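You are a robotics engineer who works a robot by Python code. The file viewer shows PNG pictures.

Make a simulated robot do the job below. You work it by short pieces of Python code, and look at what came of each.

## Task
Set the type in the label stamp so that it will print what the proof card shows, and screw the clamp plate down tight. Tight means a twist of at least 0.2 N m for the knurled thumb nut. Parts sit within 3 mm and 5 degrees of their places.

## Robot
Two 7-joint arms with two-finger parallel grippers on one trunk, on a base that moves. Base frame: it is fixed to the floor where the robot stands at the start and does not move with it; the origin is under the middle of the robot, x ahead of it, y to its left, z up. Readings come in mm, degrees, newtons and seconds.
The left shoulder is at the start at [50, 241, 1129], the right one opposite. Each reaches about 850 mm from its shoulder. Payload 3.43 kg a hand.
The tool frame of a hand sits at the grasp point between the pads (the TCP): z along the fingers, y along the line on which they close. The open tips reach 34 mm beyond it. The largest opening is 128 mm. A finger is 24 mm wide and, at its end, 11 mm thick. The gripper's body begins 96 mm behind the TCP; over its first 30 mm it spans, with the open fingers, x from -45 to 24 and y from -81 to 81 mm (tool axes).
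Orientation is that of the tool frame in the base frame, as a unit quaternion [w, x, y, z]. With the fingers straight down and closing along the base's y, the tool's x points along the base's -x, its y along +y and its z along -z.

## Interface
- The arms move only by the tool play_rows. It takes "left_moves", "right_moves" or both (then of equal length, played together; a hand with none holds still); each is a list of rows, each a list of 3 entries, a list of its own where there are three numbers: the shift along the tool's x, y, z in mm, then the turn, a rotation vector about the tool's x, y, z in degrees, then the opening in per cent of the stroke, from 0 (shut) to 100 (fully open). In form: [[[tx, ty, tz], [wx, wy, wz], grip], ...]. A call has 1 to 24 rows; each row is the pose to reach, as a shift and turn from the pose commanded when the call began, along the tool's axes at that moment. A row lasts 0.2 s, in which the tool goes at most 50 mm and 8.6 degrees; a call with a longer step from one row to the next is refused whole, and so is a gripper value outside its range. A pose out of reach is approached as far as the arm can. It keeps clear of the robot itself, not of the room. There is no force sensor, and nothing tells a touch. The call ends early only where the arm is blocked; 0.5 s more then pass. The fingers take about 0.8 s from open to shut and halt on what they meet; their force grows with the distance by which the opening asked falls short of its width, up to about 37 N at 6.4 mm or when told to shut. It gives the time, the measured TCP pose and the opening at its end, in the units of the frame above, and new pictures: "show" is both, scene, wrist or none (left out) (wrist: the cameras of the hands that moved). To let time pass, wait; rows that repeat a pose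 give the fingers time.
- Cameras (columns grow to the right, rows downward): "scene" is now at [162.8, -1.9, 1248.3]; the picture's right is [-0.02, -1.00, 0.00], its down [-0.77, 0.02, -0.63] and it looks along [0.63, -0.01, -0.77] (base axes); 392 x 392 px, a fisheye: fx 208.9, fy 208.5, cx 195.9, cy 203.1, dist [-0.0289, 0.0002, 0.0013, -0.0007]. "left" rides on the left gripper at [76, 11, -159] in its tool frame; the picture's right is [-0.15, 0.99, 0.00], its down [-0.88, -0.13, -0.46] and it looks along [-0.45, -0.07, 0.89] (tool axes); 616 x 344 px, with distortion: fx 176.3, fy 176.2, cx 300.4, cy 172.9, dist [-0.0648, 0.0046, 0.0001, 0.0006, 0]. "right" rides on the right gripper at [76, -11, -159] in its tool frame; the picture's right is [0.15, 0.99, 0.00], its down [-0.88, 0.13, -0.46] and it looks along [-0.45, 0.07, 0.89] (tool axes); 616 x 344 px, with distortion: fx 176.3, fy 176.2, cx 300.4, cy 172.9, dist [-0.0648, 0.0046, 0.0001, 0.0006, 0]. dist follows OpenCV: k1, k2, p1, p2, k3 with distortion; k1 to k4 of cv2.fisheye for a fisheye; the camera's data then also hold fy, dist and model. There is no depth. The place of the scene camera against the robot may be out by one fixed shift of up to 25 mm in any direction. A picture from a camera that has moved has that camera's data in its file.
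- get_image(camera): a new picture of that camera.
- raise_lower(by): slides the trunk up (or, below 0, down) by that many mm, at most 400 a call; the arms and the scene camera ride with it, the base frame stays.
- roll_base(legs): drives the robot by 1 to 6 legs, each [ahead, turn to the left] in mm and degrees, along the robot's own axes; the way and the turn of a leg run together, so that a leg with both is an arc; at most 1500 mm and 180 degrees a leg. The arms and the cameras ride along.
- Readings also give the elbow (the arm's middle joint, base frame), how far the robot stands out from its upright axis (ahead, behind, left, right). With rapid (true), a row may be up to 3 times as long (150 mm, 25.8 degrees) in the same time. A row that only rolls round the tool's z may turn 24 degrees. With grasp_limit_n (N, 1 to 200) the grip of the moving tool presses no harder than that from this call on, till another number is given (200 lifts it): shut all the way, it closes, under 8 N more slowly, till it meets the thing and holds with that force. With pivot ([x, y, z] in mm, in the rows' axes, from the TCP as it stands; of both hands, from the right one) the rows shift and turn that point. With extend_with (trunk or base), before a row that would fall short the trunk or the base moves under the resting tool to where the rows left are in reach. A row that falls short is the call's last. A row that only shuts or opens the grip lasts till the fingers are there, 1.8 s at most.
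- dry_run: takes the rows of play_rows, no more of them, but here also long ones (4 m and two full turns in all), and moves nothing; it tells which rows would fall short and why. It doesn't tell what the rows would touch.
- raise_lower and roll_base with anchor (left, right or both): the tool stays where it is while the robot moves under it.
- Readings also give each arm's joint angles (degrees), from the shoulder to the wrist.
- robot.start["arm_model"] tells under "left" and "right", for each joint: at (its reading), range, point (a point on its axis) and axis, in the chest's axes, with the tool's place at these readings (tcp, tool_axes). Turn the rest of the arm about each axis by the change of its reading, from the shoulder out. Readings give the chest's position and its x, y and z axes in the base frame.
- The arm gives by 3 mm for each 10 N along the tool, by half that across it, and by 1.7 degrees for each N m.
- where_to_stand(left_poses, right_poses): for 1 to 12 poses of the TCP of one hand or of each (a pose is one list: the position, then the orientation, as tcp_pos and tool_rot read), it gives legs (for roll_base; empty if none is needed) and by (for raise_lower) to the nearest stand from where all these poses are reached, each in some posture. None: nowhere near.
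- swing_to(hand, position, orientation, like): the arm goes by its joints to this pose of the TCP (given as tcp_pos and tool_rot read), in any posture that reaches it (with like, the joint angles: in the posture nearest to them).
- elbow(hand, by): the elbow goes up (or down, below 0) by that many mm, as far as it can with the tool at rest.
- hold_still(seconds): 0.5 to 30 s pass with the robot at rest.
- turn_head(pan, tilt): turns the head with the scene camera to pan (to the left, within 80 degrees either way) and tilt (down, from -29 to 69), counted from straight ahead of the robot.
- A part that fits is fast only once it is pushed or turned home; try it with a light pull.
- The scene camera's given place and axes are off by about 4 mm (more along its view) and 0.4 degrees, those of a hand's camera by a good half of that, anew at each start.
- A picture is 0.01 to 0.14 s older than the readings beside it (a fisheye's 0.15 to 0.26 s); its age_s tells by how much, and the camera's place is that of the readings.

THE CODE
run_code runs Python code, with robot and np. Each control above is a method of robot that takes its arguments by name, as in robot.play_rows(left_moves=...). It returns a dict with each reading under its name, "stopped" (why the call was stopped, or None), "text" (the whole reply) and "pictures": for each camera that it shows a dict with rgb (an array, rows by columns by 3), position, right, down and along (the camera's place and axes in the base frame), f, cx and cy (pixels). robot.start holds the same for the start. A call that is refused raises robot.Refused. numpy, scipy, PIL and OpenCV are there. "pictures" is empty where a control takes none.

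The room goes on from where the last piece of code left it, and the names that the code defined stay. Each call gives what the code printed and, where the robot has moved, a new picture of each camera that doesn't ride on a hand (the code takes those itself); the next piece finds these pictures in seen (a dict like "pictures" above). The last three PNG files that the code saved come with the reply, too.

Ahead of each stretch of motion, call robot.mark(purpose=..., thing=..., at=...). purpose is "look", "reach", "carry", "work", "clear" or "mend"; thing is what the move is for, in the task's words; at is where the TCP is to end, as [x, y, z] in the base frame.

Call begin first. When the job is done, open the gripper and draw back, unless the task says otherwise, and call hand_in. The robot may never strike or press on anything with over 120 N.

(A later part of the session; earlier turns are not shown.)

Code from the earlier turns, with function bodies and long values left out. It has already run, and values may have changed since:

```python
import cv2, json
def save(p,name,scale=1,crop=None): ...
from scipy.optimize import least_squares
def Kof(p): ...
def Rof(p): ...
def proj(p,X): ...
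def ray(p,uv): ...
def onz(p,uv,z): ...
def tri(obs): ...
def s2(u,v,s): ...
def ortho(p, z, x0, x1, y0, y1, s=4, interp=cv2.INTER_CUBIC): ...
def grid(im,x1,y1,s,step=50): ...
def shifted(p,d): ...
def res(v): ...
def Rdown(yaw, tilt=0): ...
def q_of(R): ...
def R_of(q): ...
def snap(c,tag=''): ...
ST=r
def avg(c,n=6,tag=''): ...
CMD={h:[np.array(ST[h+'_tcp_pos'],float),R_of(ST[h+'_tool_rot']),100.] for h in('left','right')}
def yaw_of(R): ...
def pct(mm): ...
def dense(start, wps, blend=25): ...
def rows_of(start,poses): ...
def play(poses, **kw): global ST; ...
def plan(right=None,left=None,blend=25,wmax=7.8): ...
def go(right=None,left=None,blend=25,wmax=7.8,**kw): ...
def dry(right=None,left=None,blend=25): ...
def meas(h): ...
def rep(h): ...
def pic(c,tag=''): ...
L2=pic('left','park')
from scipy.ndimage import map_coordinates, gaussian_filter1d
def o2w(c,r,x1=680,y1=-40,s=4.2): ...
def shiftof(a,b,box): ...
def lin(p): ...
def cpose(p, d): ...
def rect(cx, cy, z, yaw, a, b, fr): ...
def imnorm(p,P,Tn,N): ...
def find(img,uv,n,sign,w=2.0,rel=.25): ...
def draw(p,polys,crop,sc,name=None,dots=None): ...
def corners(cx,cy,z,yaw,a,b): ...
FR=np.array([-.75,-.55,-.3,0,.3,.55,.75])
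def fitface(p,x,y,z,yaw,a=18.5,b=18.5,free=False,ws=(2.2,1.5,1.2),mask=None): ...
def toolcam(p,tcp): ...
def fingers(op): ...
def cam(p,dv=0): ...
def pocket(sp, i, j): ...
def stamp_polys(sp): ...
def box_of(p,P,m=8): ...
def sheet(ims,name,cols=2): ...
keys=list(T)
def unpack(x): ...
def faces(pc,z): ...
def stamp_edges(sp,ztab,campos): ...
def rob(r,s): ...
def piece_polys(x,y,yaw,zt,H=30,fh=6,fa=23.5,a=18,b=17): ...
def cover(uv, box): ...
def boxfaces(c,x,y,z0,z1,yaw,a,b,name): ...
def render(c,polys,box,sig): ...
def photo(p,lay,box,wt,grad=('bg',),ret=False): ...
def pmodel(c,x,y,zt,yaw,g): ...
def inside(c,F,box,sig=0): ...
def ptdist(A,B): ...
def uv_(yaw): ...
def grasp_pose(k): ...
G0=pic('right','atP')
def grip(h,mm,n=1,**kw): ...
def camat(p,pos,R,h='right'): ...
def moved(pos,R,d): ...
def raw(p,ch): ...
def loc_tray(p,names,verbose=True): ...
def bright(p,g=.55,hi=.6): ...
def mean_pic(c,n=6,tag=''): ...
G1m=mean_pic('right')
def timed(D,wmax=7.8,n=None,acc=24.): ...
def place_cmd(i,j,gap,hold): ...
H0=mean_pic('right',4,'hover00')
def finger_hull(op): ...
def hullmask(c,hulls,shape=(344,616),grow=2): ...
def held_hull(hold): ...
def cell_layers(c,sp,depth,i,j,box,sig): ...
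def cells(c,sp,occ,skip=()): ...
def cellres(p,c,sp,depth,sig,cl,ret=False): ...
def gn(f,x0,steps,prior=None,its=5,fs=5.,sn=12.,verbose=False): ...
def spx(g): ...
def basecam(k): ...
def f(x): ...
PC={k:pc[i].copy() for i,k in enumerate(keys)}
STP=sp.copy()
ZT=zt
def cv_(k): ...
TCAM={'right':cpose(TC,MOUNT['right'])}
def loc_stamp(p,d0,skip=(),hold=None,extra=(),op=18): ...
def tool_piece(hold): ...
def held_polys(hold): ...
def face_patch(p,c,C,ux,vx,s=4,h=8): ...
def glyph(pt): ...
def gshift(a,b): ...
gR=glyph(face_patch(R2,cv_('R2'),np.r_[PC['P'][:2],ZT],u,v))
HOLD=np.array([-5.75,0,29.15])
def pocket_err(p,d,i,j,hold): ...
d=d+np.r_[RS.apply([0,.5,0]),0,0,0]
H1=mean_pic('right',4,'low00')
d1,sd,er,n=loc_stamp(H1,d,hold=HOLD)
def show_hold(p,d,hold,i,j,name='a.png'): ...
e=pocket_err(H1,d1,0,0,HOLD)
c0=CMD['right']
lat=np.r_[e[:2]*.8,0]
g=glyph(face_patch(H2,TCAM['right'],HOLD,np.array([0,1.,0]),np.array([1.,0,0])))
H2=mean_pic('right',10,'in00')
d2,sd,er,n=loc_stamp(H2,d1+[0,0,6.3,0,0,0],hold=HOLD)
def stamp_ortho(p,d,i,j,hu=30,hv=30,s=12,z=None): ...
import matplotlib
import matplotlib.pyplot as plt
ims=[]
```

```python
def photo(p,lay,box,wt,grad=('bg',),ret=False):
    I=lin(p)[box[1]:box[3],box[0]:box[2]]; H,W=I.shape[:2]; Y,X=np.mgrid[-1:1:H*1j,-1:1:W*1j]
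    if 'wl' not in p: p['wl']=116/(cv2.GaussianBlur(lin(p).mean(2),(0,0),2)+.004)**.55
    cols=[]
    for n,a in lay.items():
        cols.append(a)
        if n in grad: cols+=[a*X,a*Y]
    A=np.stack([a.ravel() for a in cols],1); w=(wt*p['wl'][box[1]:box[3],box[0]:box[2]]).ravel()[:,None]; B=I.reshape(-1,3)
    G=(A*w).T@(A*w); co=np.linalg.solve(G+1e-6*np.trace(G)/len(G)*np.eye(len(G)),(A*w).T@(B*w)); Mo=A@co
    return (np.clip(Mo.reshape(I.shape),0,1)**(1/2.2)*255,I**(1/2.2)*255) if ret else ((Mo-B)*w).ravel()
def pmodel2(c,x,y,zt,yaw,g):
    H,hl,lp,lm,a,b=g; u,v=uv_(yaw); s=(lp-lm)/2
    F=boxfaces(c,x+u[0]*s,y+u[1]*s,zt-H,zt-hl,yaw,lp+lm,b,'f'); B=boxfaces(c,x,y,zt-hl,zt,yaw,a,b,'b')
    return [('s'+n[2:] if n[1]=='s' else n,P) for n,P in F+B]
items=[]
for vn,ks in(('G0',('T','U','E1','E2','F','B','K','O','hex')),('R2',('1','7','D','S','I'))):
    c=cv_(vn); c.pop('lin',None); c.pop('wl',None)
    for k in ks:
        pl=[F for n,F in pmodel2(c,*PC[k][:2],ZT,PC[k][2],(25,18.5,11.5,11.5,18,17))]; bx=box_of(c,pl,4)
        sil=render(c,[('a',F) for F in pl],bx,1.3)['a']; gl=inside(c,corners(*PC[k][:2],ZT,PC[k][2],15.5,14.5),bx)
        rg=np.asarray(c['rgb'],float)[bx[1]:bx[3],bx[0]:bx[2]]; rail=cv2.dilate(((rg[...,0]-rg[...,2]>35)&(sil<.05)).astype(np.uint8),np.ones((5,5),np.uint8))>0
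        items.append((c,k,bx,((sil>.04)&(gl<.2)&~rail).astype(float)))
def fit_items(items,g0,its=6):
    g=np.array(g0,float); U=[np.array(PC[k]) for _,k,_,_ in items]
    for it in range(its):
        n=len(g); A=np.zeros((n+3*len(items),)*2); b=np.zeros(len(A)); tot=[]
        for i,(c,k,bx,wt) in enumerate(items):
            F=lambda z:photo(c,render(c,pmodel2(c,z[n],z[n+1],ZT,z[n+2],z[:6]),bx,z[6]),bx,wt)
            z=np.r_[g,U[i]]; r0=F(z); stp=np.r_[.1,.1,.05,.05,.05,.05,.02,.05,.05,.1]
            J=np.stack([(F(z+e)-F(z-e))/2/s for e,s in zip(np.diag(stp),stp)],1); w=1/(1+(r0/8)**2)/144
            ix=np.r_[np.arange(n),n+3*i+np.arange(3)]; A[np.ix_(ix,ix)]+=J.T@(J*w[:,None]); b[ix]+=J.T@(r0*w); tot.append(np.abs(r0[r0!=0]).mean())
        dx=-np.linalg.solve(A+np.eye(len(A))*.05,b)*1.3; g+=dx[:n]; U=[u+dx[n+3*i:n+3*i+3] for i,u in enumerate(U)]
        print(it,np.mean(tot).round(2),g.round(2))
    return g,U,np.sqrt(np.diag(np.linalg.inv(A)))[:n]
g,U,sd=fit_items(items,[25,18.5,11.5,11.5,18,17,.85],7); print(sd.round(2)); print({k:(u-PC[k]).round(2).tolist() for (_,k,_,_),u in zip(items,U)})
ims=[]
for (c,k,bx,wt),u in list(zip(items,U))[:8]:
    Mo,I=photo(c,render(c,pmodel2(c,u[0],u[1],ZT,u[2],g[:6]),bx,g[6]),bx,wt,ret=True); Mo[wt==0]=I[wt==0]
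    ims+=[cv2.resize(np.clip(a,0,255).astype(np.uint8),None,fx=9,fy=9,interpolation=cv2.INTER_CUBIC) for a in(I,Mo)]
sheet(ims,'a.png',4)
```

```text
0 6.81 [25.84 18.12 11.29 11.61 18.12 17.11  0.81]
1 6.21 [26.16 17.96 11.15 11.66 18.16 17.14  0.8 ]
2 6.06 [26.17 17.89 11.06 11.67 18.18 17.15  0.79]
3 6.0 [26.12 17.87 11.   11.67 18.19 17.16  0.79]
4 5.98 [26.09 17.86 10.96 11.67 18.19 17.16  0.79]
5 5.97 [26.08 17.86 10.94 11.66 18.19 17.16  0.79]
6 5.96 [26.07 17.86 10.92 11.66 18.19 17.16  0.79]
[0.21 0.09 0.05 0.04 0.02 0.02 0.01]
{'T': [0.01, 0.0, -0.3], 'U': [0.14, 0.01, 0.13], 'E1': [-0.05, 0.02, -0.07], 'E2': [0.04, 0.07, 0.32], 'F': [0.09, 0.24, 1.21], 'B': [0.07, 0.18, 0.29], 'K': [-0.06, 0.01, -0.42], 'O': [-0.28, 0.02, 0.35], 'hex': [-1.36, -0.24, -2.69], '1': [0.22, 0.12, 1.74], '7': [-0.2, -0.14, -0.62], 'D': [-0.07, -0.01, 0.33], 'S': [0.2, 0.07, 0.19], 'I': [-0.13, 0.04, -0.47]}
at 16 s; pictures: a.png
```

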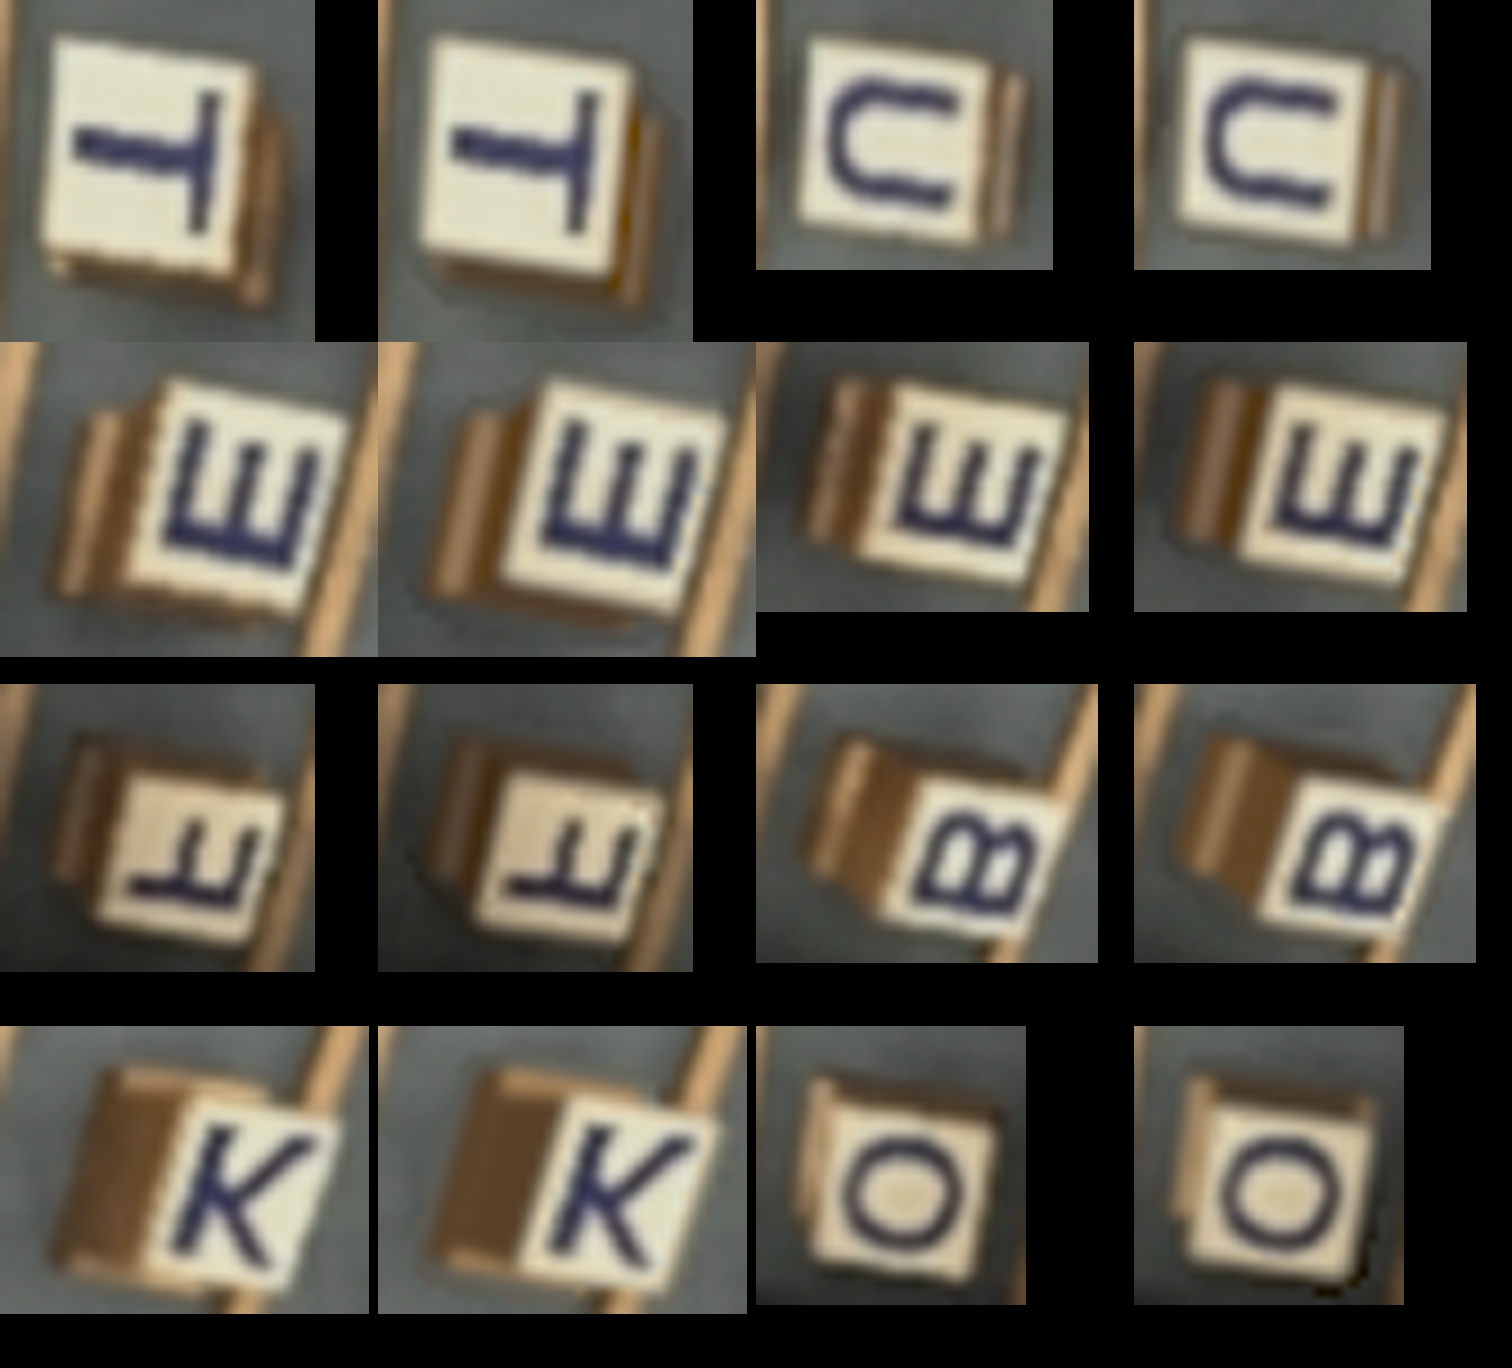

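```python
PH=26.; FA,FB=18.6,17.6
def gn(f,x0,steps,prior=None,its=5,fs=6.,sn=12.,verbose=False,over=1.4):
    x=np.array(x0,float); steps=np.asarray(steps,float)
    for it in range(its):
        r0=f(x); J=np.stack([(f(x+e)-r0)/s for e,s in zip(np.diag(steps),steps)],1); w=1/(1+(r0/fs)**2)/sn**2
        A=J.T@(J*w[:,None]); b=J.T@(r0*w)
        if prior is not None: A=A+np.diag(1/prior[1]**2); b=b+(x-prior[0])/prior[1]**2
        dx=-np.linalg.solve(A,b); x=x+dx*over
        if verbose: print(it,np.abs(r0).mean().round(3),x.round(2))
        if np.abs(dx/steps).max()<.3: break
    return x,np.sqrt(np.diag(np.linalg.inv(A))),float(np.abs(r0[r0!=0]).mean())
occ=hullmask(TCAM['right'],finger_hull(18)+[held_hull(HOLD)])
def spx(g): s=STP.copy(); s[6]=g[0]; s[7]=g[1]; return s
for p,dd in((H0,d),(H1,d1),(H2,d2)):
    p.pop('lin',None); p.pop('wl',None); pos,R=p['cmd'][:2]; cl=cells(camat(p,*moved(pos,R,dd)),STP,occ); g0=np.r_[24.6,18.45,7,.78]
    x,sd,e=gn(lambda x:cellres(p,camat(p,*moved(pos,R,x[:6])),spx(x[6:]),x[8],x[9],cl),np.r_[dd,g0],[.05,.05,.1,.02,.02,.03,.05,.05,.1,.02],(np.r_[dd[:3],0,0,0,g0],np.r_[5,5,5,.2,.2,.5,1,1,2,.3]),its=9)
    print(x.round(2),round(e,2),'to go',pocket_err(p,x[:6],0,0,HOLD).round(2))
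```

```text
[ 8.400e-01  1.290e+00 -1.400e+00  2.800e-01  9.000e-02  2.000e-02
  2.515e+01  1.886e+01  1.020e+01  6.300e-01] 5.12 to go [-1.44  4.88 -5.09]
[ 0.43  1.35 -1.2   0.08 -0.05  0.09 25.   18.82  9.37  0.65] 5.4 to go [0.47 0.3  0.07]
[ 0.24  1.51  5.25 -0.06  0.13  0.09 25.08 18.85  9.22  0.65] 5.43 to go [0.46 0.08 1.07]
at 16 s; pictures: none, as the robot has not moved
```

```python
def tool_ortho(p,z,s=16,x0=-22,x1=14,hy=14):
    X,Y=np.meshgrid(np.arange(x1,x0,-1/s),np.arange(-hy,hy,1/s),indexing='ij'); uv=proj(TCAM['right'],np.c_[X.ravel(),Y.ravel(),np.full(X.size,z)])
    return np.stack([map_coordinates(np.asarray(p['rgb'],float)[...,k],[uv[:,1],uv[:,0]],order=3).reshape(X.shape) for k in range(3)],-1),X[:,0],Y[0]
def edge_line(p,z,xg,ch,sign,ys=np.arange(-6,7.1,1.5),w=1.8):
    P=np.c_[np.full(len(ys),xg),ys,np.full(len(ys),z)]; tc=TCAM['right']
    uv,n=imnorm(tc,P,np.tile([0,1.,0],(len(ys),1)),np.tile([1.,0,0],(len(ys),1)))
    q,ok,g=find(ch,uv,n,sign,w,.02); return np.where(ok,onz(tc,q,z)[:,0],np.nan)
for nm,p in(('H0',H0),('H2',H2),('G1m',G1m)):
    p.pop('lin',None); Ln=lin(p)**.7
    print(nm,'bottom',edge_line(p,HOLD[2]+26,2.8,Ln[...,0]-Ln[...,2],-1).round(2))
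    print(nm,'near  ',edge_line(p,HOLD[2],2.8,Ln[...,2],-1).round(2))
    print(nm,'far   ',edge_line(p,HOLD[2],-14.3,Ln[...,2],1).round(2))
def gaff(a,b):
    W=np.eye(2,3,dtype=np.float32); m=np.zeros(a.shape,np.uint8); m[4:-4,4:-4]=1
    cc,W=cv2.findTransformECC(a,b,W,cv2.MOTION_EUCLIDEAN,(3,100,1e-6),m,3); return np.degrees(np.arctan2(W[1,0],W[0,0])).round(2),round(cc,3)
for p in(G0,G1m,H0,H1,H2): print(gaff(gR,glyph(face_patch(p,TCAM['right'],HOLD+[0,1.15*(p is G0),0],np.array([0,1.,0]),np.array([1.,0,0])))))
ims=[]
for p in(G0,G1m,H0,H2):
    I,X,Y=tool_ortho(p,HOLD[2],14); ims.append((np.clip(I/np.percentile(I,97),0,1)**.8*255).astype(np.uint8))
sheet(ims,'a.png',4)
Sn=mean_pic('scene',8); Ln_=mean_pic('left',8)
sheet([draw(bright(Sn,.7,.7),[],(170,215,215,260),16),draw(bright(Ln_,.7,.8),[],(125,105,170,150),16)],'b.png')
```

```text
H0 bottom [2.87 2.98 3.08 3.   2.82 2.79 2.82 2.8  2.9 ]
H0 near   [2.53 3.13 3.42 3.72 2.89 2.48 3.02 3.46 3.9 ]
H0 far    [-15.05 -14.88 -14.76 -14.75 -14.83 -14.72 -14.74 -14.84 -14.73]
H2 bottom [2.54 2.72 2.57 2.4  2.13 2.35 2.39 2.64 2.61]
H2 near   [1.95 2.61 3.02 2.83 2.54 2.51 3.21 3.52 3.74]
H2 far    [-15.12 -14.91 -14.79 -14.8  -14.79 -14.7  -14.69 -14.74 -14.64]
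G1m bottom [2.41 2.1  2.32 2.31 2.36 2.4  2.45 2.8  2.49]
G1m near   [2.93 3.24 3.63 3.74 3.57 2.56 3.01 3.33 3.7 ]
G1m far    [-14.91 -14.82 -14.72 -14.83 -14.68 -14.64 -14.71 -14.8  -14.65]
(np.float32(1.98), 0.97)
(np.float32(1.73), 0.944)
(np.float32(1.7), 0.951)
(np.float32(1.43), 0.958)
(np.float32(1.55), 0.954)
at 16 s; pictures: a.png, b.png
```

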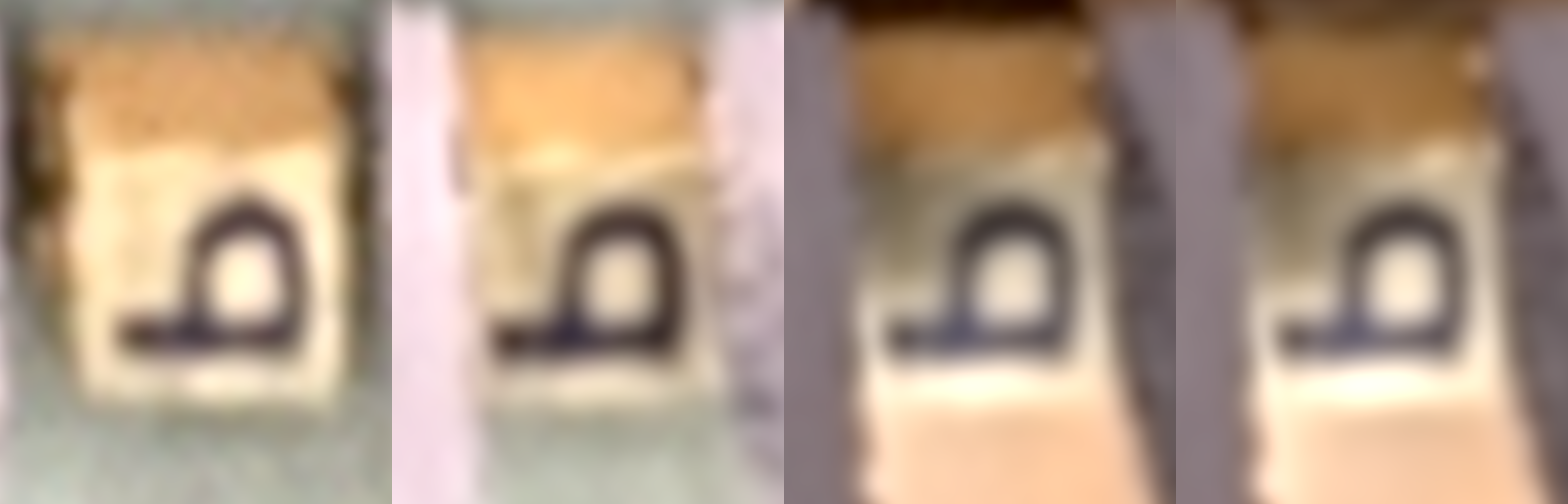

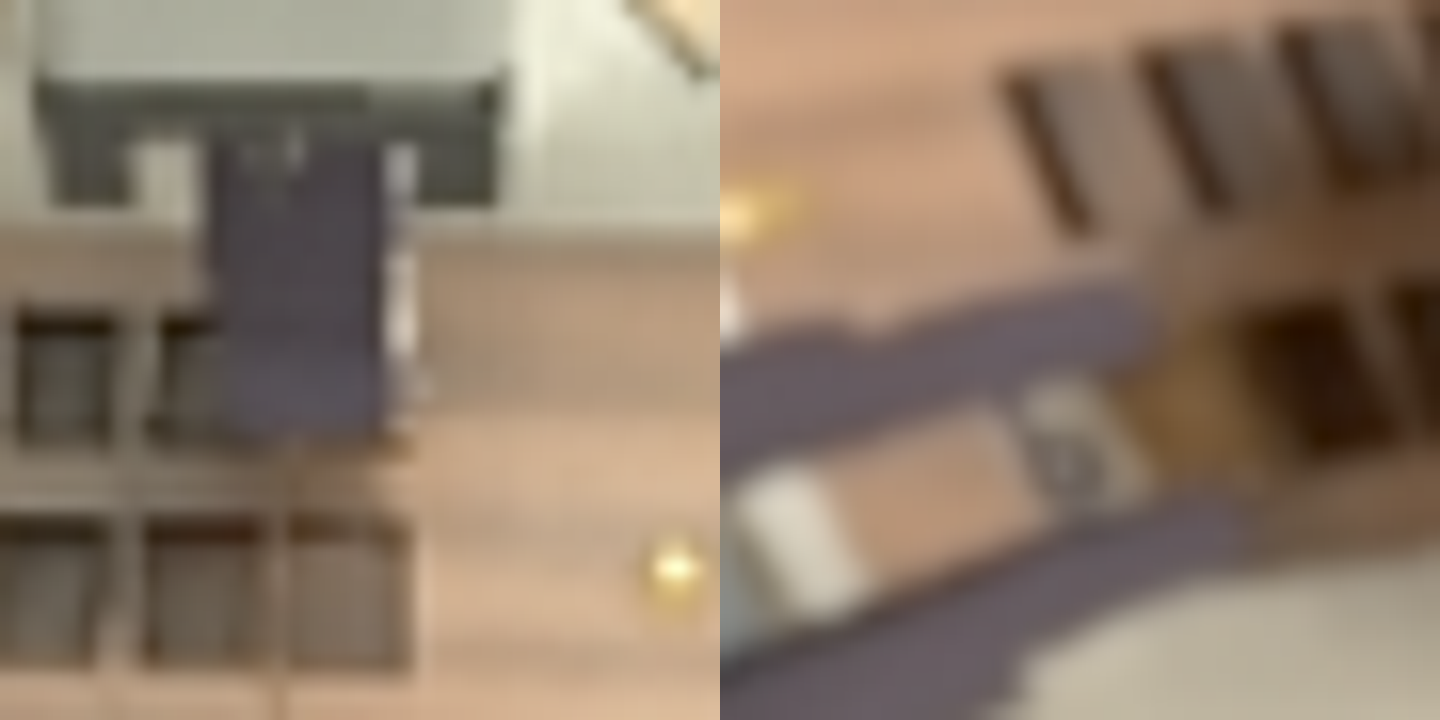

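```python
STP[6:8]=24.9,18.65; PD=8.
def loc_stamp(p,d0,skip=(),hold=None,extra=(),op=18,zs=(0,),its=8):
    pos,R=p['cmd'][:2]; d=np.array(d0,float); p.pop('lin',None); p.pop('wl',None); lin(p); p['wl']=116/(cv2.GaussianBlur(lin(p).mean(2),(0,0),2)+.004)**.55
    occ=hullmask(TCAM['right'],finger_hull(op)+([held_hull(hold)] if hold is not None else []))
    c=camat(p,*moved(pos,R,d))
    if len(extra): occ=occ|hullmask(c,extra)
    cl=cells(c,STP,occ,skip); F=lambda x:cellres(p,camat(p,*moved(pos,R,x[:6])),STP,PD,.68,cl)
    if len(zs)>1: d[2]+=zs[int(np.argmin([np.log1p((F(d+[0,0,z,0,0,0])/6)**2).sum() for z in zs]))]
    x,sd,e=gn(F,d,[.05,.05,.1,.02,.02,.03],(np.r_[d[:3],0,0,0],np.r_[3,3,2,.1,.1,.4]),its=its)
    return x,sd,e,len(cl)
robot.mark(purpose='mend',thing='type P',at=[515.2,70.2,855])
u,v=uv_(STP[3]); c0=CMD['right']
play({'right':[(np.r_[c0[0][:2],862.8],c0[1],c0[2]),(np.r_[c0[0][:2],862.8]+u*.45,c0[1],c0[2])]}); rep('right')
H3=mean_pic('right',6,'low00b'); d3,sd,er,n=loc_stamp(H3,d1,hold=HOLD); print(d3.round(2),er,n)
print('left to go',pocket_err(H3,d3,0,0,HOLD).round(2))
for p,dd in((H1,d1),(H2,d2)):
    x=loc_stamp(p,dd,hold=HOLD)[0]; print(x.round(2),pocket_err(p,x,0,0,HOLD).round(2))
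g=glyph(face_patch(H3,TCAM['right'],HOLD,np.array([0,1.,0]),np.array([1.,0,0]))); print(gshift(gR,g))
show_hold(H3,d3,HOLD,0,0)
```

```text
right t 16.4 pos [513.4  70.5 862.1] err [-1.4  0.3 -0.7] yaw -82.3 roterr [ 0.01 -0.16  0.01] open 17.8 q [88.8, 15.1, -94.5, 100.0, -92.1, 85.5, -3.0] chest [117.9, 10.3, 1128.4]
[-0.29  1.59 -1.5  -0.09 -0.01  0.11] 5.571676053023507 16
left to go [ 0.41 -0.04  0.42]
[ 0.48  1.46 -1.03 -0.03  0.03  0.09] [ 0.49  0.29 -0.11]
[ 0.24  1.58  5.4  -0.13  0.16  0.08] [0.49 0.08 0.92]
(array([ 0.03, -0.05], dtype=float32), 0.959)
at 16 s; pictures: scene, a.png
```

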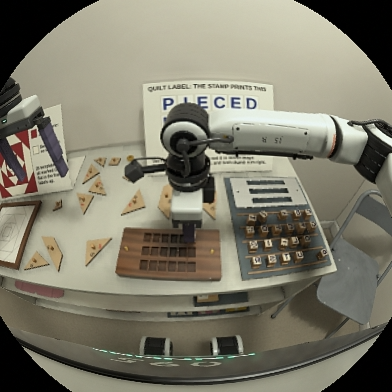

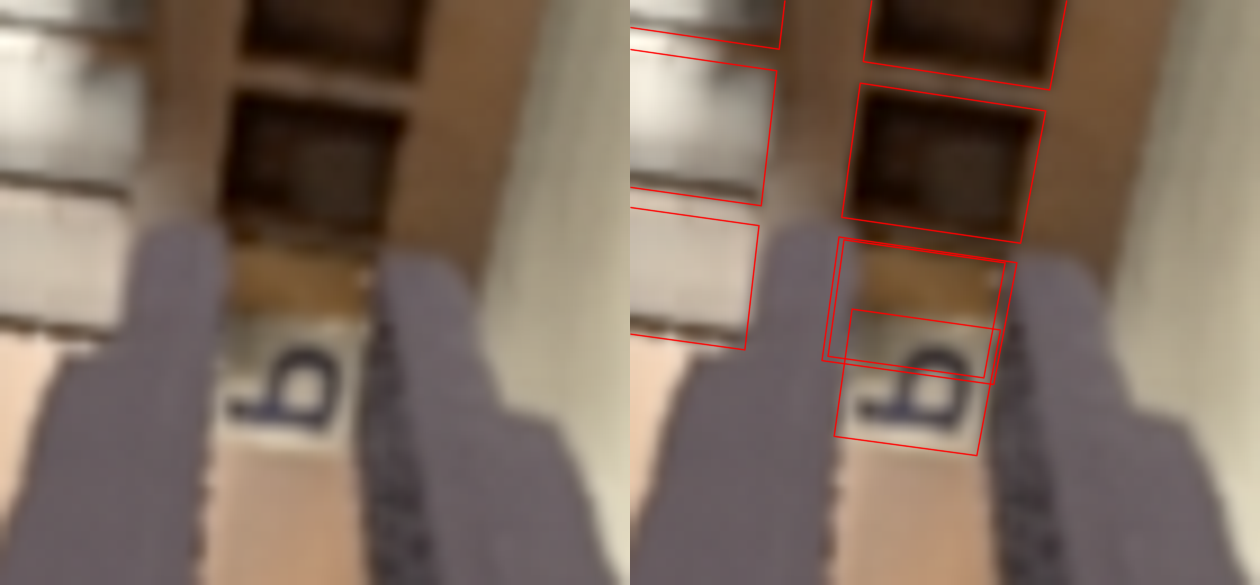

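```python
Ln2=mean_pic('left',8)
def sh(a,b,box):
    try: return shiftof(a,b,box).round(3)
    except Exception as ex: return None
for nm,a,b in(('start->contact',L2,Ln_),('contact->now',Ln_,Ln2)):
    print(nm,'stamp left end',sh(a,b,(180,65,240,135)),'triangle',sh(a,b,(240,65,285,125)),'frame',sh(a,b,(385,15,520,140)),'templates',sh(a,b,(300,25,380,105)))
print('hand',sh(Ln_,Ln2,(125,120,152,145)),sh(Ln_,Ln2,(20,110,120,200)))
print('px per mm along x at the fingers',proj(cam(Ln2),[(516,65,830)])-proj(cam(Ln2),[(515,65,830)]))
for nm,a,b in(('H1->H2',H1,H2),('H1->H3',H1,H3)):
    print(nm,'pockets',sh(a,b,(235,60,320,125)),'nut & triangle',sh(a,b,(345,90,440,200)))
save(Ln2,'a.png',2)
```

```text
start->contact stamp left end [0.335 0.603] triangle [0.403 0.265] frame [-0.072  0.168] templates [0.221 0.092]
contact->now stamp left end [-0.232 -0.105] triangle [-0.265 -0.172] frame [0.056 0.019] templates [-0.036 -0.019]
hand [-0.373 -0.304] [-1.676 -1.205]
px per mm along x at the fingers [[0.15098181 0.45177162]]
H1->H2 pockets [-0.141  0.262] nut & triangle [0.335 0.397]
H1->H3 pockets [-0.349  0.264] nut & triangle [-0.382  0.093]
at 16 s; pictures: a.png
```

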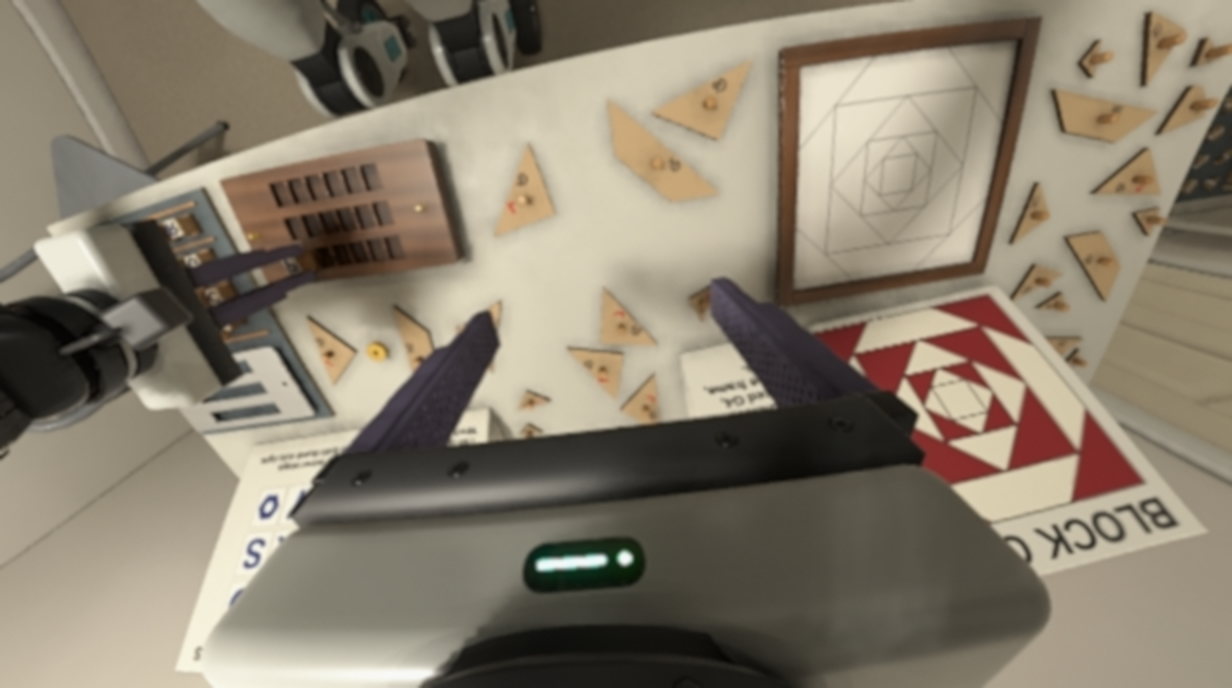

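```python
c0=CMD['right']
play({'right':[(c0[0]+u*.7+[0,0,1.0],c0[1],c0[2])]}); rep('right')
H4=mean_pic('right',6,'low00c'); d4,sd,er,n=loc_stamp(H4,d3,hold=HOLD); print(d4.round(2),er,n)
print('left to go',pocket_err(H4,d4,0,0,HOLD).round(2))
```

```text
right t 16.7 pos [515.6  70.6 863. ] err [ 0.2  0.3 -0.8] yaw -82.3 roterr [0.   0.   0.01] open 17.8 q [88.9, 15.1, -94.4, 99.8, -92.0, 85.6, -3.2] chest [118.0, 10.3, 1128.5]
[-0.27  1.34 -1.77 -0.01 -0.11  0.07] 5.520081571715516 16
left to go [-0.4   0.04 -0.3 ]
at 17 s; pictures: scene
```

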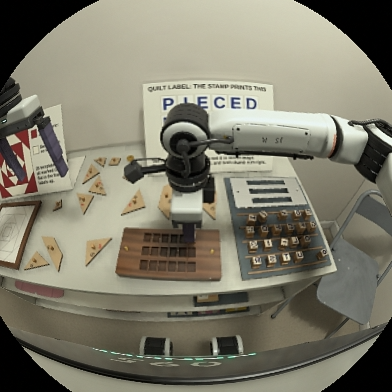

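```python
c0=CMD['right']
play({'right':[(c0[0]+[0,0,-1.7],c0[1],c0[2]),(c0[0]+[0,0,-3.5],c0[1],c0[2])]}); rep('right')
H5=mean_pic('right',6,'in00b'); d5,sd,er,n=loc_stamp(H5,d4,hold=HOLD,zs=(0,1,2,3)); print(d5.round(2),er,n)
print('left to go',pocket_err(H5,d5,0,0,HOLD).round(2))
show_hold(H5,d5,HOLD,0,0)
```

```text
right t 17.6 pos [515.   70.7 860. ] err [-0.4  0.4 -0.3] yaw -82.3 roterr [0.   0.   0.01] open 17.8 q [88.6, 15.1, -94.6, 99.8, -92.3, 85.3, -3.2] chest [117.9, 10.3, 1128.6]
[ 0.08  1.13 -0.25  0.02 -0.06  0.11] 5.589926816572836 16
left to go [-0.7   0.23  1.68]
at 18 s; pictures: scene, a.png
```

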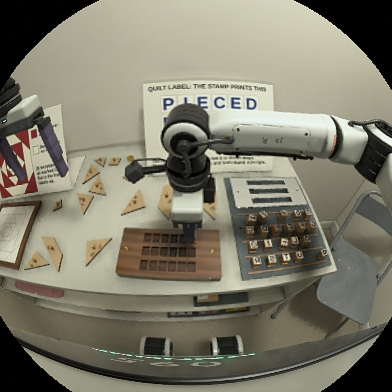

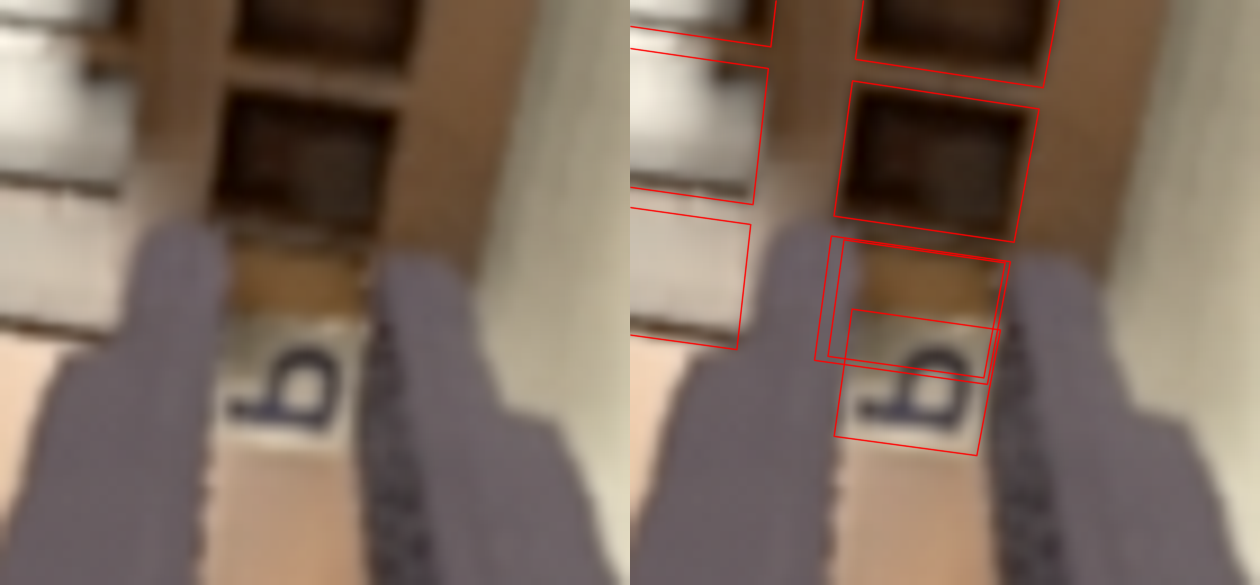

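```python
robot.mark(purpose='carry',thing='type P',at=[515.1,70.3,855.3])
c0=CMD['right']
play({'right':[(c0[0]-u*.15+[0,0,-2.5],c0[1],c0[2]),(c0[0]-u*.3+[0,0,-5],c0[1],c0[2])]}); rep('right')
H6=mean_pic('right',6,'in00c'); d6,sd,er,n=loc_stamp(H6,d5,hold=HOLD,zs=(-1,0,1,2,3,4,5)); print(d6.round(2),er,n)
print('left to go',pocket_err(H6,d6,0,0,HOLD).round(2))
g=glyph(face_patch(H6,TCAM['right'],HOLD,np.array([0,1.,0]),np.array([1.,0,0]))); print(gshift(gR,g))
show_hold(H6,d6,HOLD,0,0)
```

```text
right t 18.2 pos [516.4  70.8 854.7] err [ 1.2  0.6 -0.6] yaw -82.5 roterr [ 0.01 -0.16 -0.15] open 17.8 q [88.2, 15.0, -95.0, 99.6, -92.8, 84.9, -3.2] chest [118.0, 10.3, 1128.5]
[ 0.46  1.33 -0.71 -0.08  0.02  0.09] 5.8014067099208715 16
left to go [-0.71  0.16  7.13]
(array([ 0.04, -0.05], dtype=float32), 0.959)
at 18 s; pictures: scene, a.png
```

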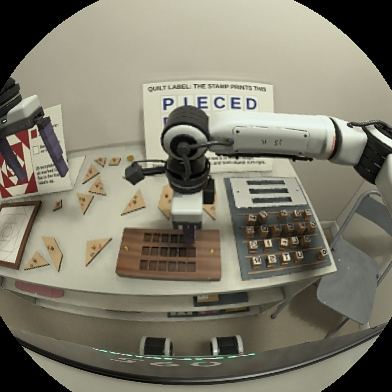

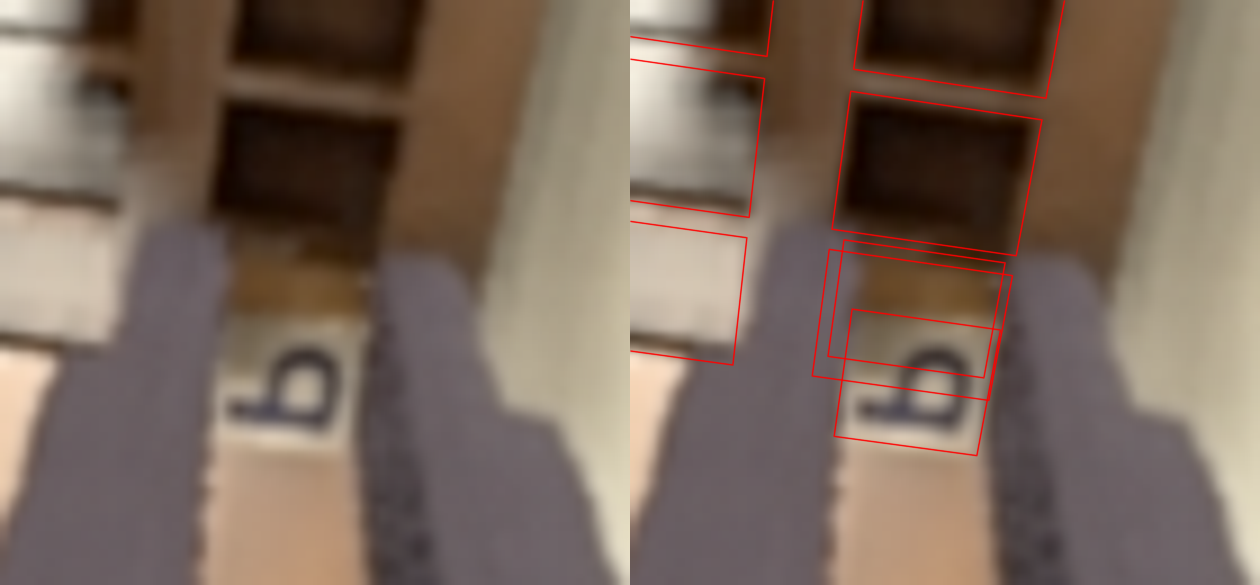

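```python
ORDER=[('P',0,0),('I',0,1),('E1',0,2),('C1',0,3),('E2',0,4),('B',1,0),('L',1,1),('O',1,2),('G2',2,0),('1',2,1),('D',0,5),('C2',1,3),('K',1,4),('S',1,5),('-',2,2),('G1',2,3),('7',2,4),('hex',2,5)]
left_=set(keys); PICK={}
for k,i,j in ORDER:
    left_.discard(k); uu,vv=uv_(PC[k][2]); best=None
    for op in(27,25,24):
        for off in(3.5,4.5,5.5,6.5):
            C=np.r_[PC[k][:2],0]+vv*off; fs=[corners(*(C+s*uu*(op/2+6.2))[:2],0,PC[k][2],12.4,24) for s in(1,-1)]
            cl_=min((float(round(ptdist(F,corners(*PC[m][:2],0,PC[m][2],18.2,17.2)),1)),m) for F in fs for m in left_)
            sc=min(cl_[0],(op-18)/2,4.4)-.03*off
            if best is None or sc>best[0]: best=(sc,op,off,cl_)
    PICK[k]=best[1:]
print(PICK)
ZG=836.; ZC=900.; DTR=np.array([.1,.4,-.4,0,0,0]); PLACED={}; TRAY=[k for k in keys if k!='P']
def grasp_pose(k):
    uu,vv=uv_(PC[k][2]); return np.r_[PC[k][:2],ZG]+vv*PICK[k][1]-np.r_[DTR[:2],0], Rdown(PC[k][2]-90)
def nm(k): return {'-':'type dash','hex':'type hexagon'}.get(k,'type '+(k[0]))
def release_and_reach(kprev,k,down=0.):
    c0=CMD['right']
    if down>0:
        play({'right':[(c0[0]-[0,0,down*.55],c0[1],c0[2]),(c0[0]-[0,0,down],c0[1],c0[2])]}); c0=CMD['right']
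    robot.mark(purpose='clear',thing=nm(kprev),at=np.r_[c0[0][:2],c0[0][2]].round(1).tolist())
    grip('right',23); c0=CMD['right']
    p,Rg=grasp_pose(k); op=pct(PICK[k][0])
    robot.mark(purpose='reach',thing=nm(k),at=p.round(1).tolist())
    return go([(c0[0]+[0,0,20],c0[1],c0[2],20),(np.r_[c0[0][:2],ZC-8],c0[1],c0[2]),(np.r_[p[:2],ZC-15],Rg,op),(p+[0,0,18],Rg,op,24),(p,Rg,op,12)])
def at_piece(k,show=True):
    global DTR
    p=mean_pic('right',3,'at '+k); d=loc_tray(p,[m for m in TRAY if m!=k]); pos,R=moved(*p['cmd'][:2],d)
    hold=R.inv().apply(np.r_[PC[k][:2],ZT]-pos); print(k,'in tool',hold.round(2),'turn',round((PC[k][2]-90-yaw_of(R)+180)%360-180,2))
    if show:
        tc=dict(TCAM['right'],rgb=bright(p,.75,.8)['rgb']); bx=(255,110,355,195)
        draw(tc,held_polys(hold)[:1],bx,6,'a.png')
    p['d']=d; p['hold']=hold; return p
release_and_reach('P','I'); PLACED['P']=(0,0); rep('right'); GP=at_piece('I')
```

```text
{'P': (27, 3.5, (6.6, 'G1')), 'I': (27, 3.5, (6.8, 'D')), 'E1': (27, 3.5, (6.3, '-')), 'C1': (27, 3.5, (6.9, 'G1')), 'E2': (27, 3.5, (6.8, 'L')), 'B': (27, 3.5, (6.8, 'F')), 'L': (27, 3.5, (7.2, 'U')), 'O': (27, 3.5, (6.9, 'F')), 'G2': (27, 3.5, (6.6, 'C2')), '1': (24, 4.5, (2.9, 'D')), 'D': (27, 3.5, (7.3, '7')), 'C2': (27, 3.5, (34.5, '7')), 'K': (27, 3.5, (24.4, '7')), 'S': (27, 3.5, (14.6, 'R')), '-': (27, 5.5, (4.5, 'T')), 'G1': (27, 3.5, (14.3, 'F')), '7': (27, 3.5, (78.6, 'F')), 'hex': (27, 3.5, (40.9, 'U'))}
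right t 21.5 pos [ 521.9 -114.4  836.2] err [-1.5  1.   0.2] yaw -77.8 roterr [-0.13 -0.34 -0.08] open 25.8 q [88.1, 49.9, -99.3, 120.7, -96.9, 81.5, -21.1] chest [118.2, 9.2, 1129.2]
tray loc [ 0.07  0.77 -0.39 -0.03 -0.07  0.03] n 168 rms 0.17 bias 0.0
I in tool [-3.85 -0.08 23.19] turn -0.03
at 21 s; pictures: scene, a.png
```

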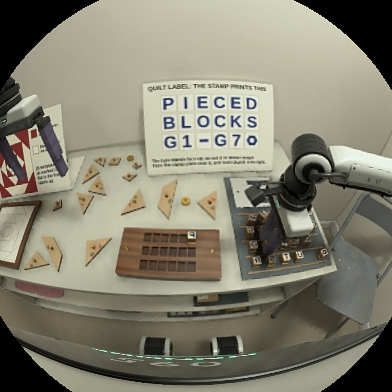

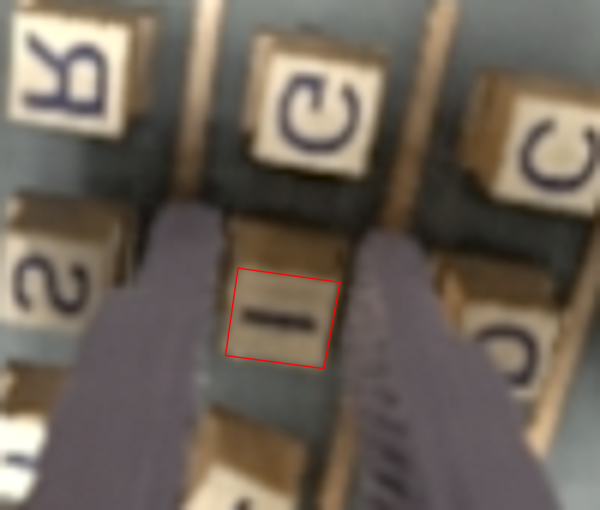

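```python
WT={k:(1. if k in('R','G2','C2') else 4.) for k in keys}
def face_meas(p,c,xyyaw,z,occ=None):
    v=np.array(xyyaw,float); img=raw(p,2)
    for w in(1.8,1.2):
        P,Tn,N=rect(v[0],v[1],z,v[2],FA,FB,FR); uv,n=imnorm(c,P,Tn,N); q,ok,g=find(img,uv,n,-1,w,.15)
        if occ is not None: ii=np.clip(uv.round().astype(int),0,[615,343]); ok&=~occ[ii[:,1],ii[:,0]]
        if ok.sum()<25: return None
        o=least_squares(lambda x:np.r_[(((proj(c,rect(x[0],x[1],z,x[2],FA,FB,FR)[0])-q)*n).sum(1)+x[3])[ok],x[3]*.5],np.r_[v,0],loss='soft_l1',f_scale=.2); v=o.x[:3]
    return v if o.fun[:-1].std()<.25 else None
def update_tray(p,k):
    c=camat(p,*moved(*p['cmd'][:2],p['d'])); occ=hullmask(TCAM['right'],finger_hull(27)); out={}
    for m in TRAY:
        if m==k: continue
        v=face_meas(p,c,PC[m],ZT,occ)
        if v is not None and np.linalg.norm(v[:2]-PC[m][:2])<1.5:
            out[m]=(v-PC[m]).round(2).tolist(); PC[m]=(PC[m]*WT[m]+v*2)/(WT[m]+2); WT[m]+=2
    return out
print(update_tray(GP,'I'))
DST=np.array([.3,1.35,-.9,0,0,.1]); AIM=.3; RS=Rdown(STP[3]-90-.1)
def place_cmd(i,j,gap,hold):
    u,v=uv_(STP[3]); return pocket(STP,i,j)-v*hold[0]+u*AIM+[0,0,gap+PH+hold[2]]-DST[:3]
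EY,EX=np.array([0,1.,0]),np.array([1.,0,0])
def close_and_carry(k,i,j,gp,gap=2.5):
    global HOLD,GREF
    c0=CMD['right']; h=gp['hold']; GREF=glyph(face_patch(gp,TCAM['right'],h,EY,EX))
    if abs(h[1])>.7: play({'right':[(c0[0]+c0[1].apply([0,h[1],0]),c0[1],c0[2])]})
    grip('right',13); c0=CMD['right']; op=ST['right_opening']
    if not 16.5<op<19: print('bad grip',op); return False
    HOLD=h*[1,0,1]; tgt=place_cmd(i,j,gap,HOLD); TRAY.remove(k)
    robot.mark(purpose='carry',thing=nm(k),at=place_cmd(i,j,-7.5,HOLD).round(1).tolist())
    ok=go([(c0[0]+[0,0,20],c0[1],c0[2],22),(np.r_[c0[0][:2],ZC-5],c0[1],c0[2]),(np.r_[tgt[:2],ZC],RS,c0[2]),(tgt+[0,0,22],RS,c0[2],16),(tgt,RS,c0[2],11)])
    rep('right'); return ok
def placed_hulls(): 
    return [np.vstack([corners(*pocket(STP,i,j)[:2],z,STP[3],20,19) for z in(STP[2],STP[2]+18.5)]) for i,j in PLACED.values()]
def look(i,j,d0,tag,zs=(-1.5,0,1.5)):
    p=mean_pic('right',4,tag); d,sd,er,n=loc_stamp(p,d0,skip=list(PLACED.values()),hold=HOLD,extra=placed_hulls(),zs=zs)
    g=glyph(face_patch(p,TCAM['right'],HOLD,EY,EX))
    try: gs=gshift(GREF,g)
    except Exception as ex: gs=None
    e=pocket_err(p,d,i,j,HOLD); u,v=uv_(STP[3]); print(tag,'d',d.round(2),'res %.1f'%er,'cells',n,'glyph',gs,'| to go u,v,z',np.round([e@u,e@v,e[2]],2))
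    p['d']=d; p['e']=e; p['hold']=HOLD.copy(); show_hold(p,d,HOLD,i,j); return p
close_and_carry('I',0,1,GP); HP=look(0,1,DST,'hover I')
```

```text
{'1': [0.16, 0.1, 1.21], '7': [-0.19, 0.02, -0.76], 'C2': [0.07, 0.11, -0.46], 'G2': [-0.07, -0.16, -0.15], 'R': [0.06, 0.02, 0.27]}
right t 25.0 pos [512.6  89.7 857.9] err [ 0.3 -0.1 -1.3] yaw -82.1 roterr [-0.02  0.32  0.25] open 18.1 q [89.3, 11.4, -95.8, 96.3, -91.0, 84.2, -3.1] chest [118.2, 9.8, 1130.7]
hover I d [ 0.22  1.33 -1.12  0.01  0.18  0.27] res 5.7 cells 14 glyph (array([0.3 , 0.34], dtype=float32), 0.96) | to go u,v,z [-0.08 -0.01 -2.27]
at 25 s; pictures: scene, a.png
```

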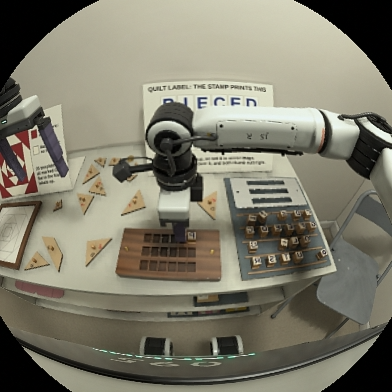

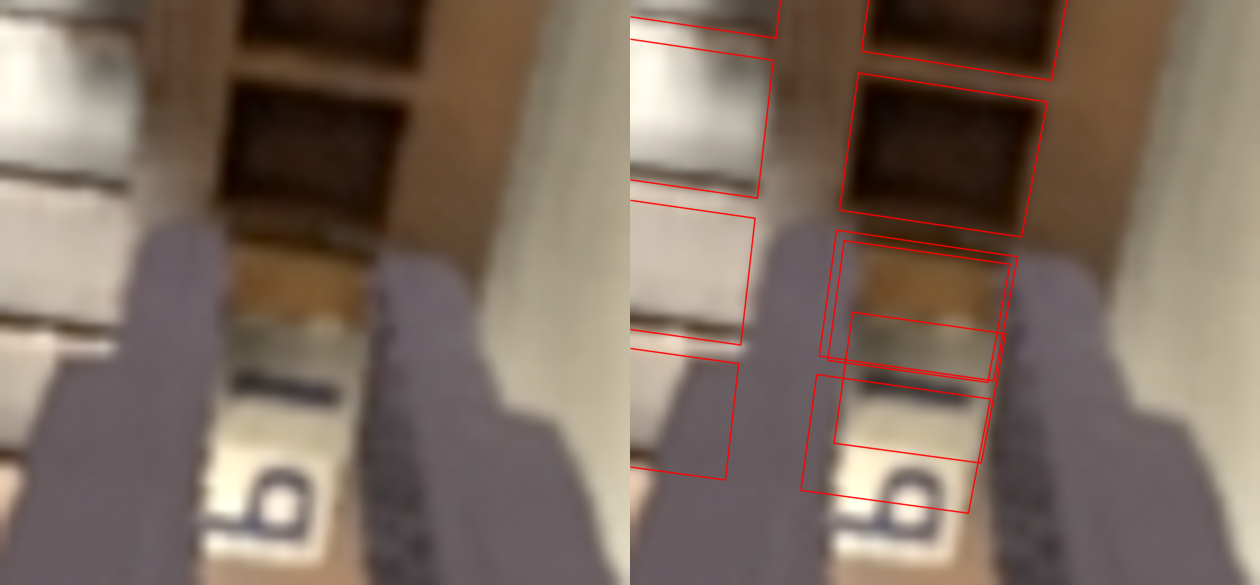

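```python
def enter(p,i,j,du=None,dv=None,depth=3.2):
    u,v=uv_(STP[3]); e=p['e']; c0=CMD['right']
    du=e@u+AIM if du is None else du; dv=e@v if dv is None else dv
    lat=u*du+v*dv; dz=e[2]-depth
    rows=[(c0[0]+lat+[0,0,min(0,e[2]+1.5)],c0[1],c0[2])]*(2 if np.linalg.norm(lat)>.45 else 1)+[(c0[0]+lat+[0,0,(e[2]+dz)/2],c0[1],c0[2]),(c0[0]+lat+[0,0,dz],c0[1],c0[2])]
    play({'right':rows}); rep('right')
    return look(i,j,p['d'],'enter',zs=(-1,0,1,2,3))
Ln=lin(HP)**.7; print(edge_line(HP,HOLD[2]+26,HOLD[0]+8.6,Ln[...,0]-Ln[...,2],-1).round(2)-HOLD[0])
HE=enter(HP,0,1,.1,-.1)
```

```text
[8.60126832 8.66126832 8.59126832 8.17126832 8.25126832 8.32126832
 8.31126832 8.25126832 8.27126832]
right t 26.0 pos [512.7  89.7 853.7] err [0.3 0.  0. ] yaw -82.1 roterr [-0.1   0.24  0.25] open 18.1 q [88.9, 11.4, -96.2, 96.3, -91.6, 83.7, -3.1] chest [118.0, 9.8, 1130.7]
enter d [ 0.41  0.88 -0.12  0.14  0.05  0.29] res 5.8 cells 14 glyph (array([0.29, 0.32], dtype=float32), 0.97) | to go u,v,z [-0.43  0.45  2.2 ]
at 26 s; pictures: scene, a.png
```

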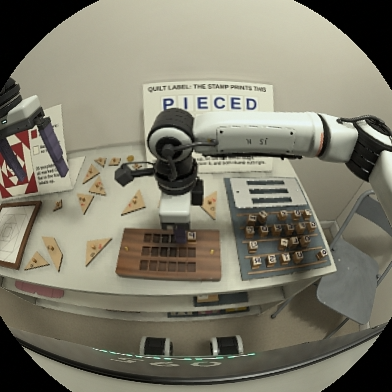

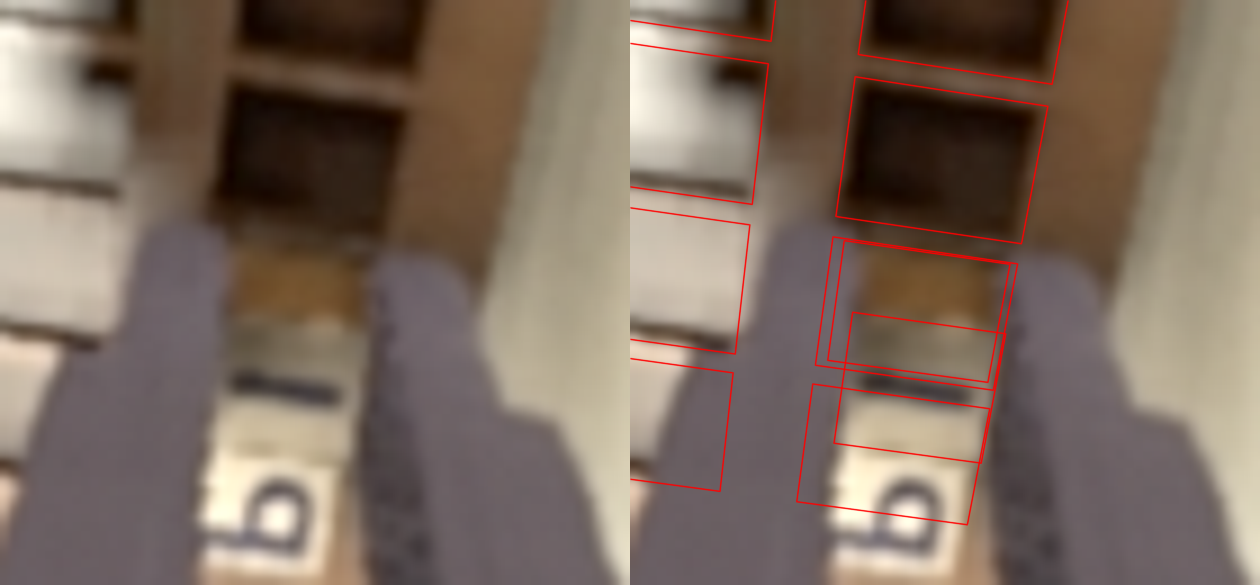

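```python
c0=CMD['right']; play({'right':[(c0[0]+v*.15-[0,0,2.6],c0[1],c0[2]),(c0[0]+v*.25-[0,0,5],c0[1],c0[2])]}); rep('right')
HS=look(0,1,HE['d'],'seat',zs=(-1,0,1,2,3,4,5))
if HS['e'][2]>5.5:
    release_and_reach('I','E1'); PLACED['I']=(0,1); rep('right'); GP=at_piece('E1'); print(update_tray(GP,'E1'))
```

```text
right t 26.6 pos [512.8  89.  847.2] err [ 0.5 -0.9 -1.5] yaw -82.1 roterr [-0.1   0.24  0.25] open 18.1 q [88.4, 11.3, -96.5, 96.1, -92.1, 83.3, -3.2] chest [118.0, 9.8, 1130.7]
seat d [ 0.56  0.8  -0.5   0.04  0.03  0.29] res 5.8 cells 14 glyph (array([0.29, 0.33], dtype=float32), 0.976) | to go u,v,z [-0.57  0.38  7.58]
right t 30.0 pos [ 571.  -144.7  836.2] err [-0.9 -0.3  0.2] yaw -78.2 roterr [-0.14 -0.18  0.1 ] open 26.8 q [86.6, 52.3, -97.5, 111.4, -95.8, 81.5, -32.4] chest [118.2, 10.3, 1133.3]
tray loc [ 0.74 -0.3  -0.65  0.15  0.08  0.06] n 304 rms 0.21 bias 0.0
E1 in tool [-2.75 -0.47 22.91] turn -0.06
{'1': [0.02, 0.09, 0.96], '7': [-0.09, -0.09, -0.19], 'C2': [0.27, 0.09, -0.38], 'D': [-0.13, -0.07, -0.34], 'E2': [0.14, 0.07, -0.5], 'G2': [-0.07, -0.05, 0.97], 'R': [0.08, -0.0, -0.67], 'S': [-0.08, 0.07, -0.78], 'T': [-0.04, 0.09, 0.69], 'U': [0.06, -0.13, 0.64]}
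at 30 s; pictures: scene, a.png
```

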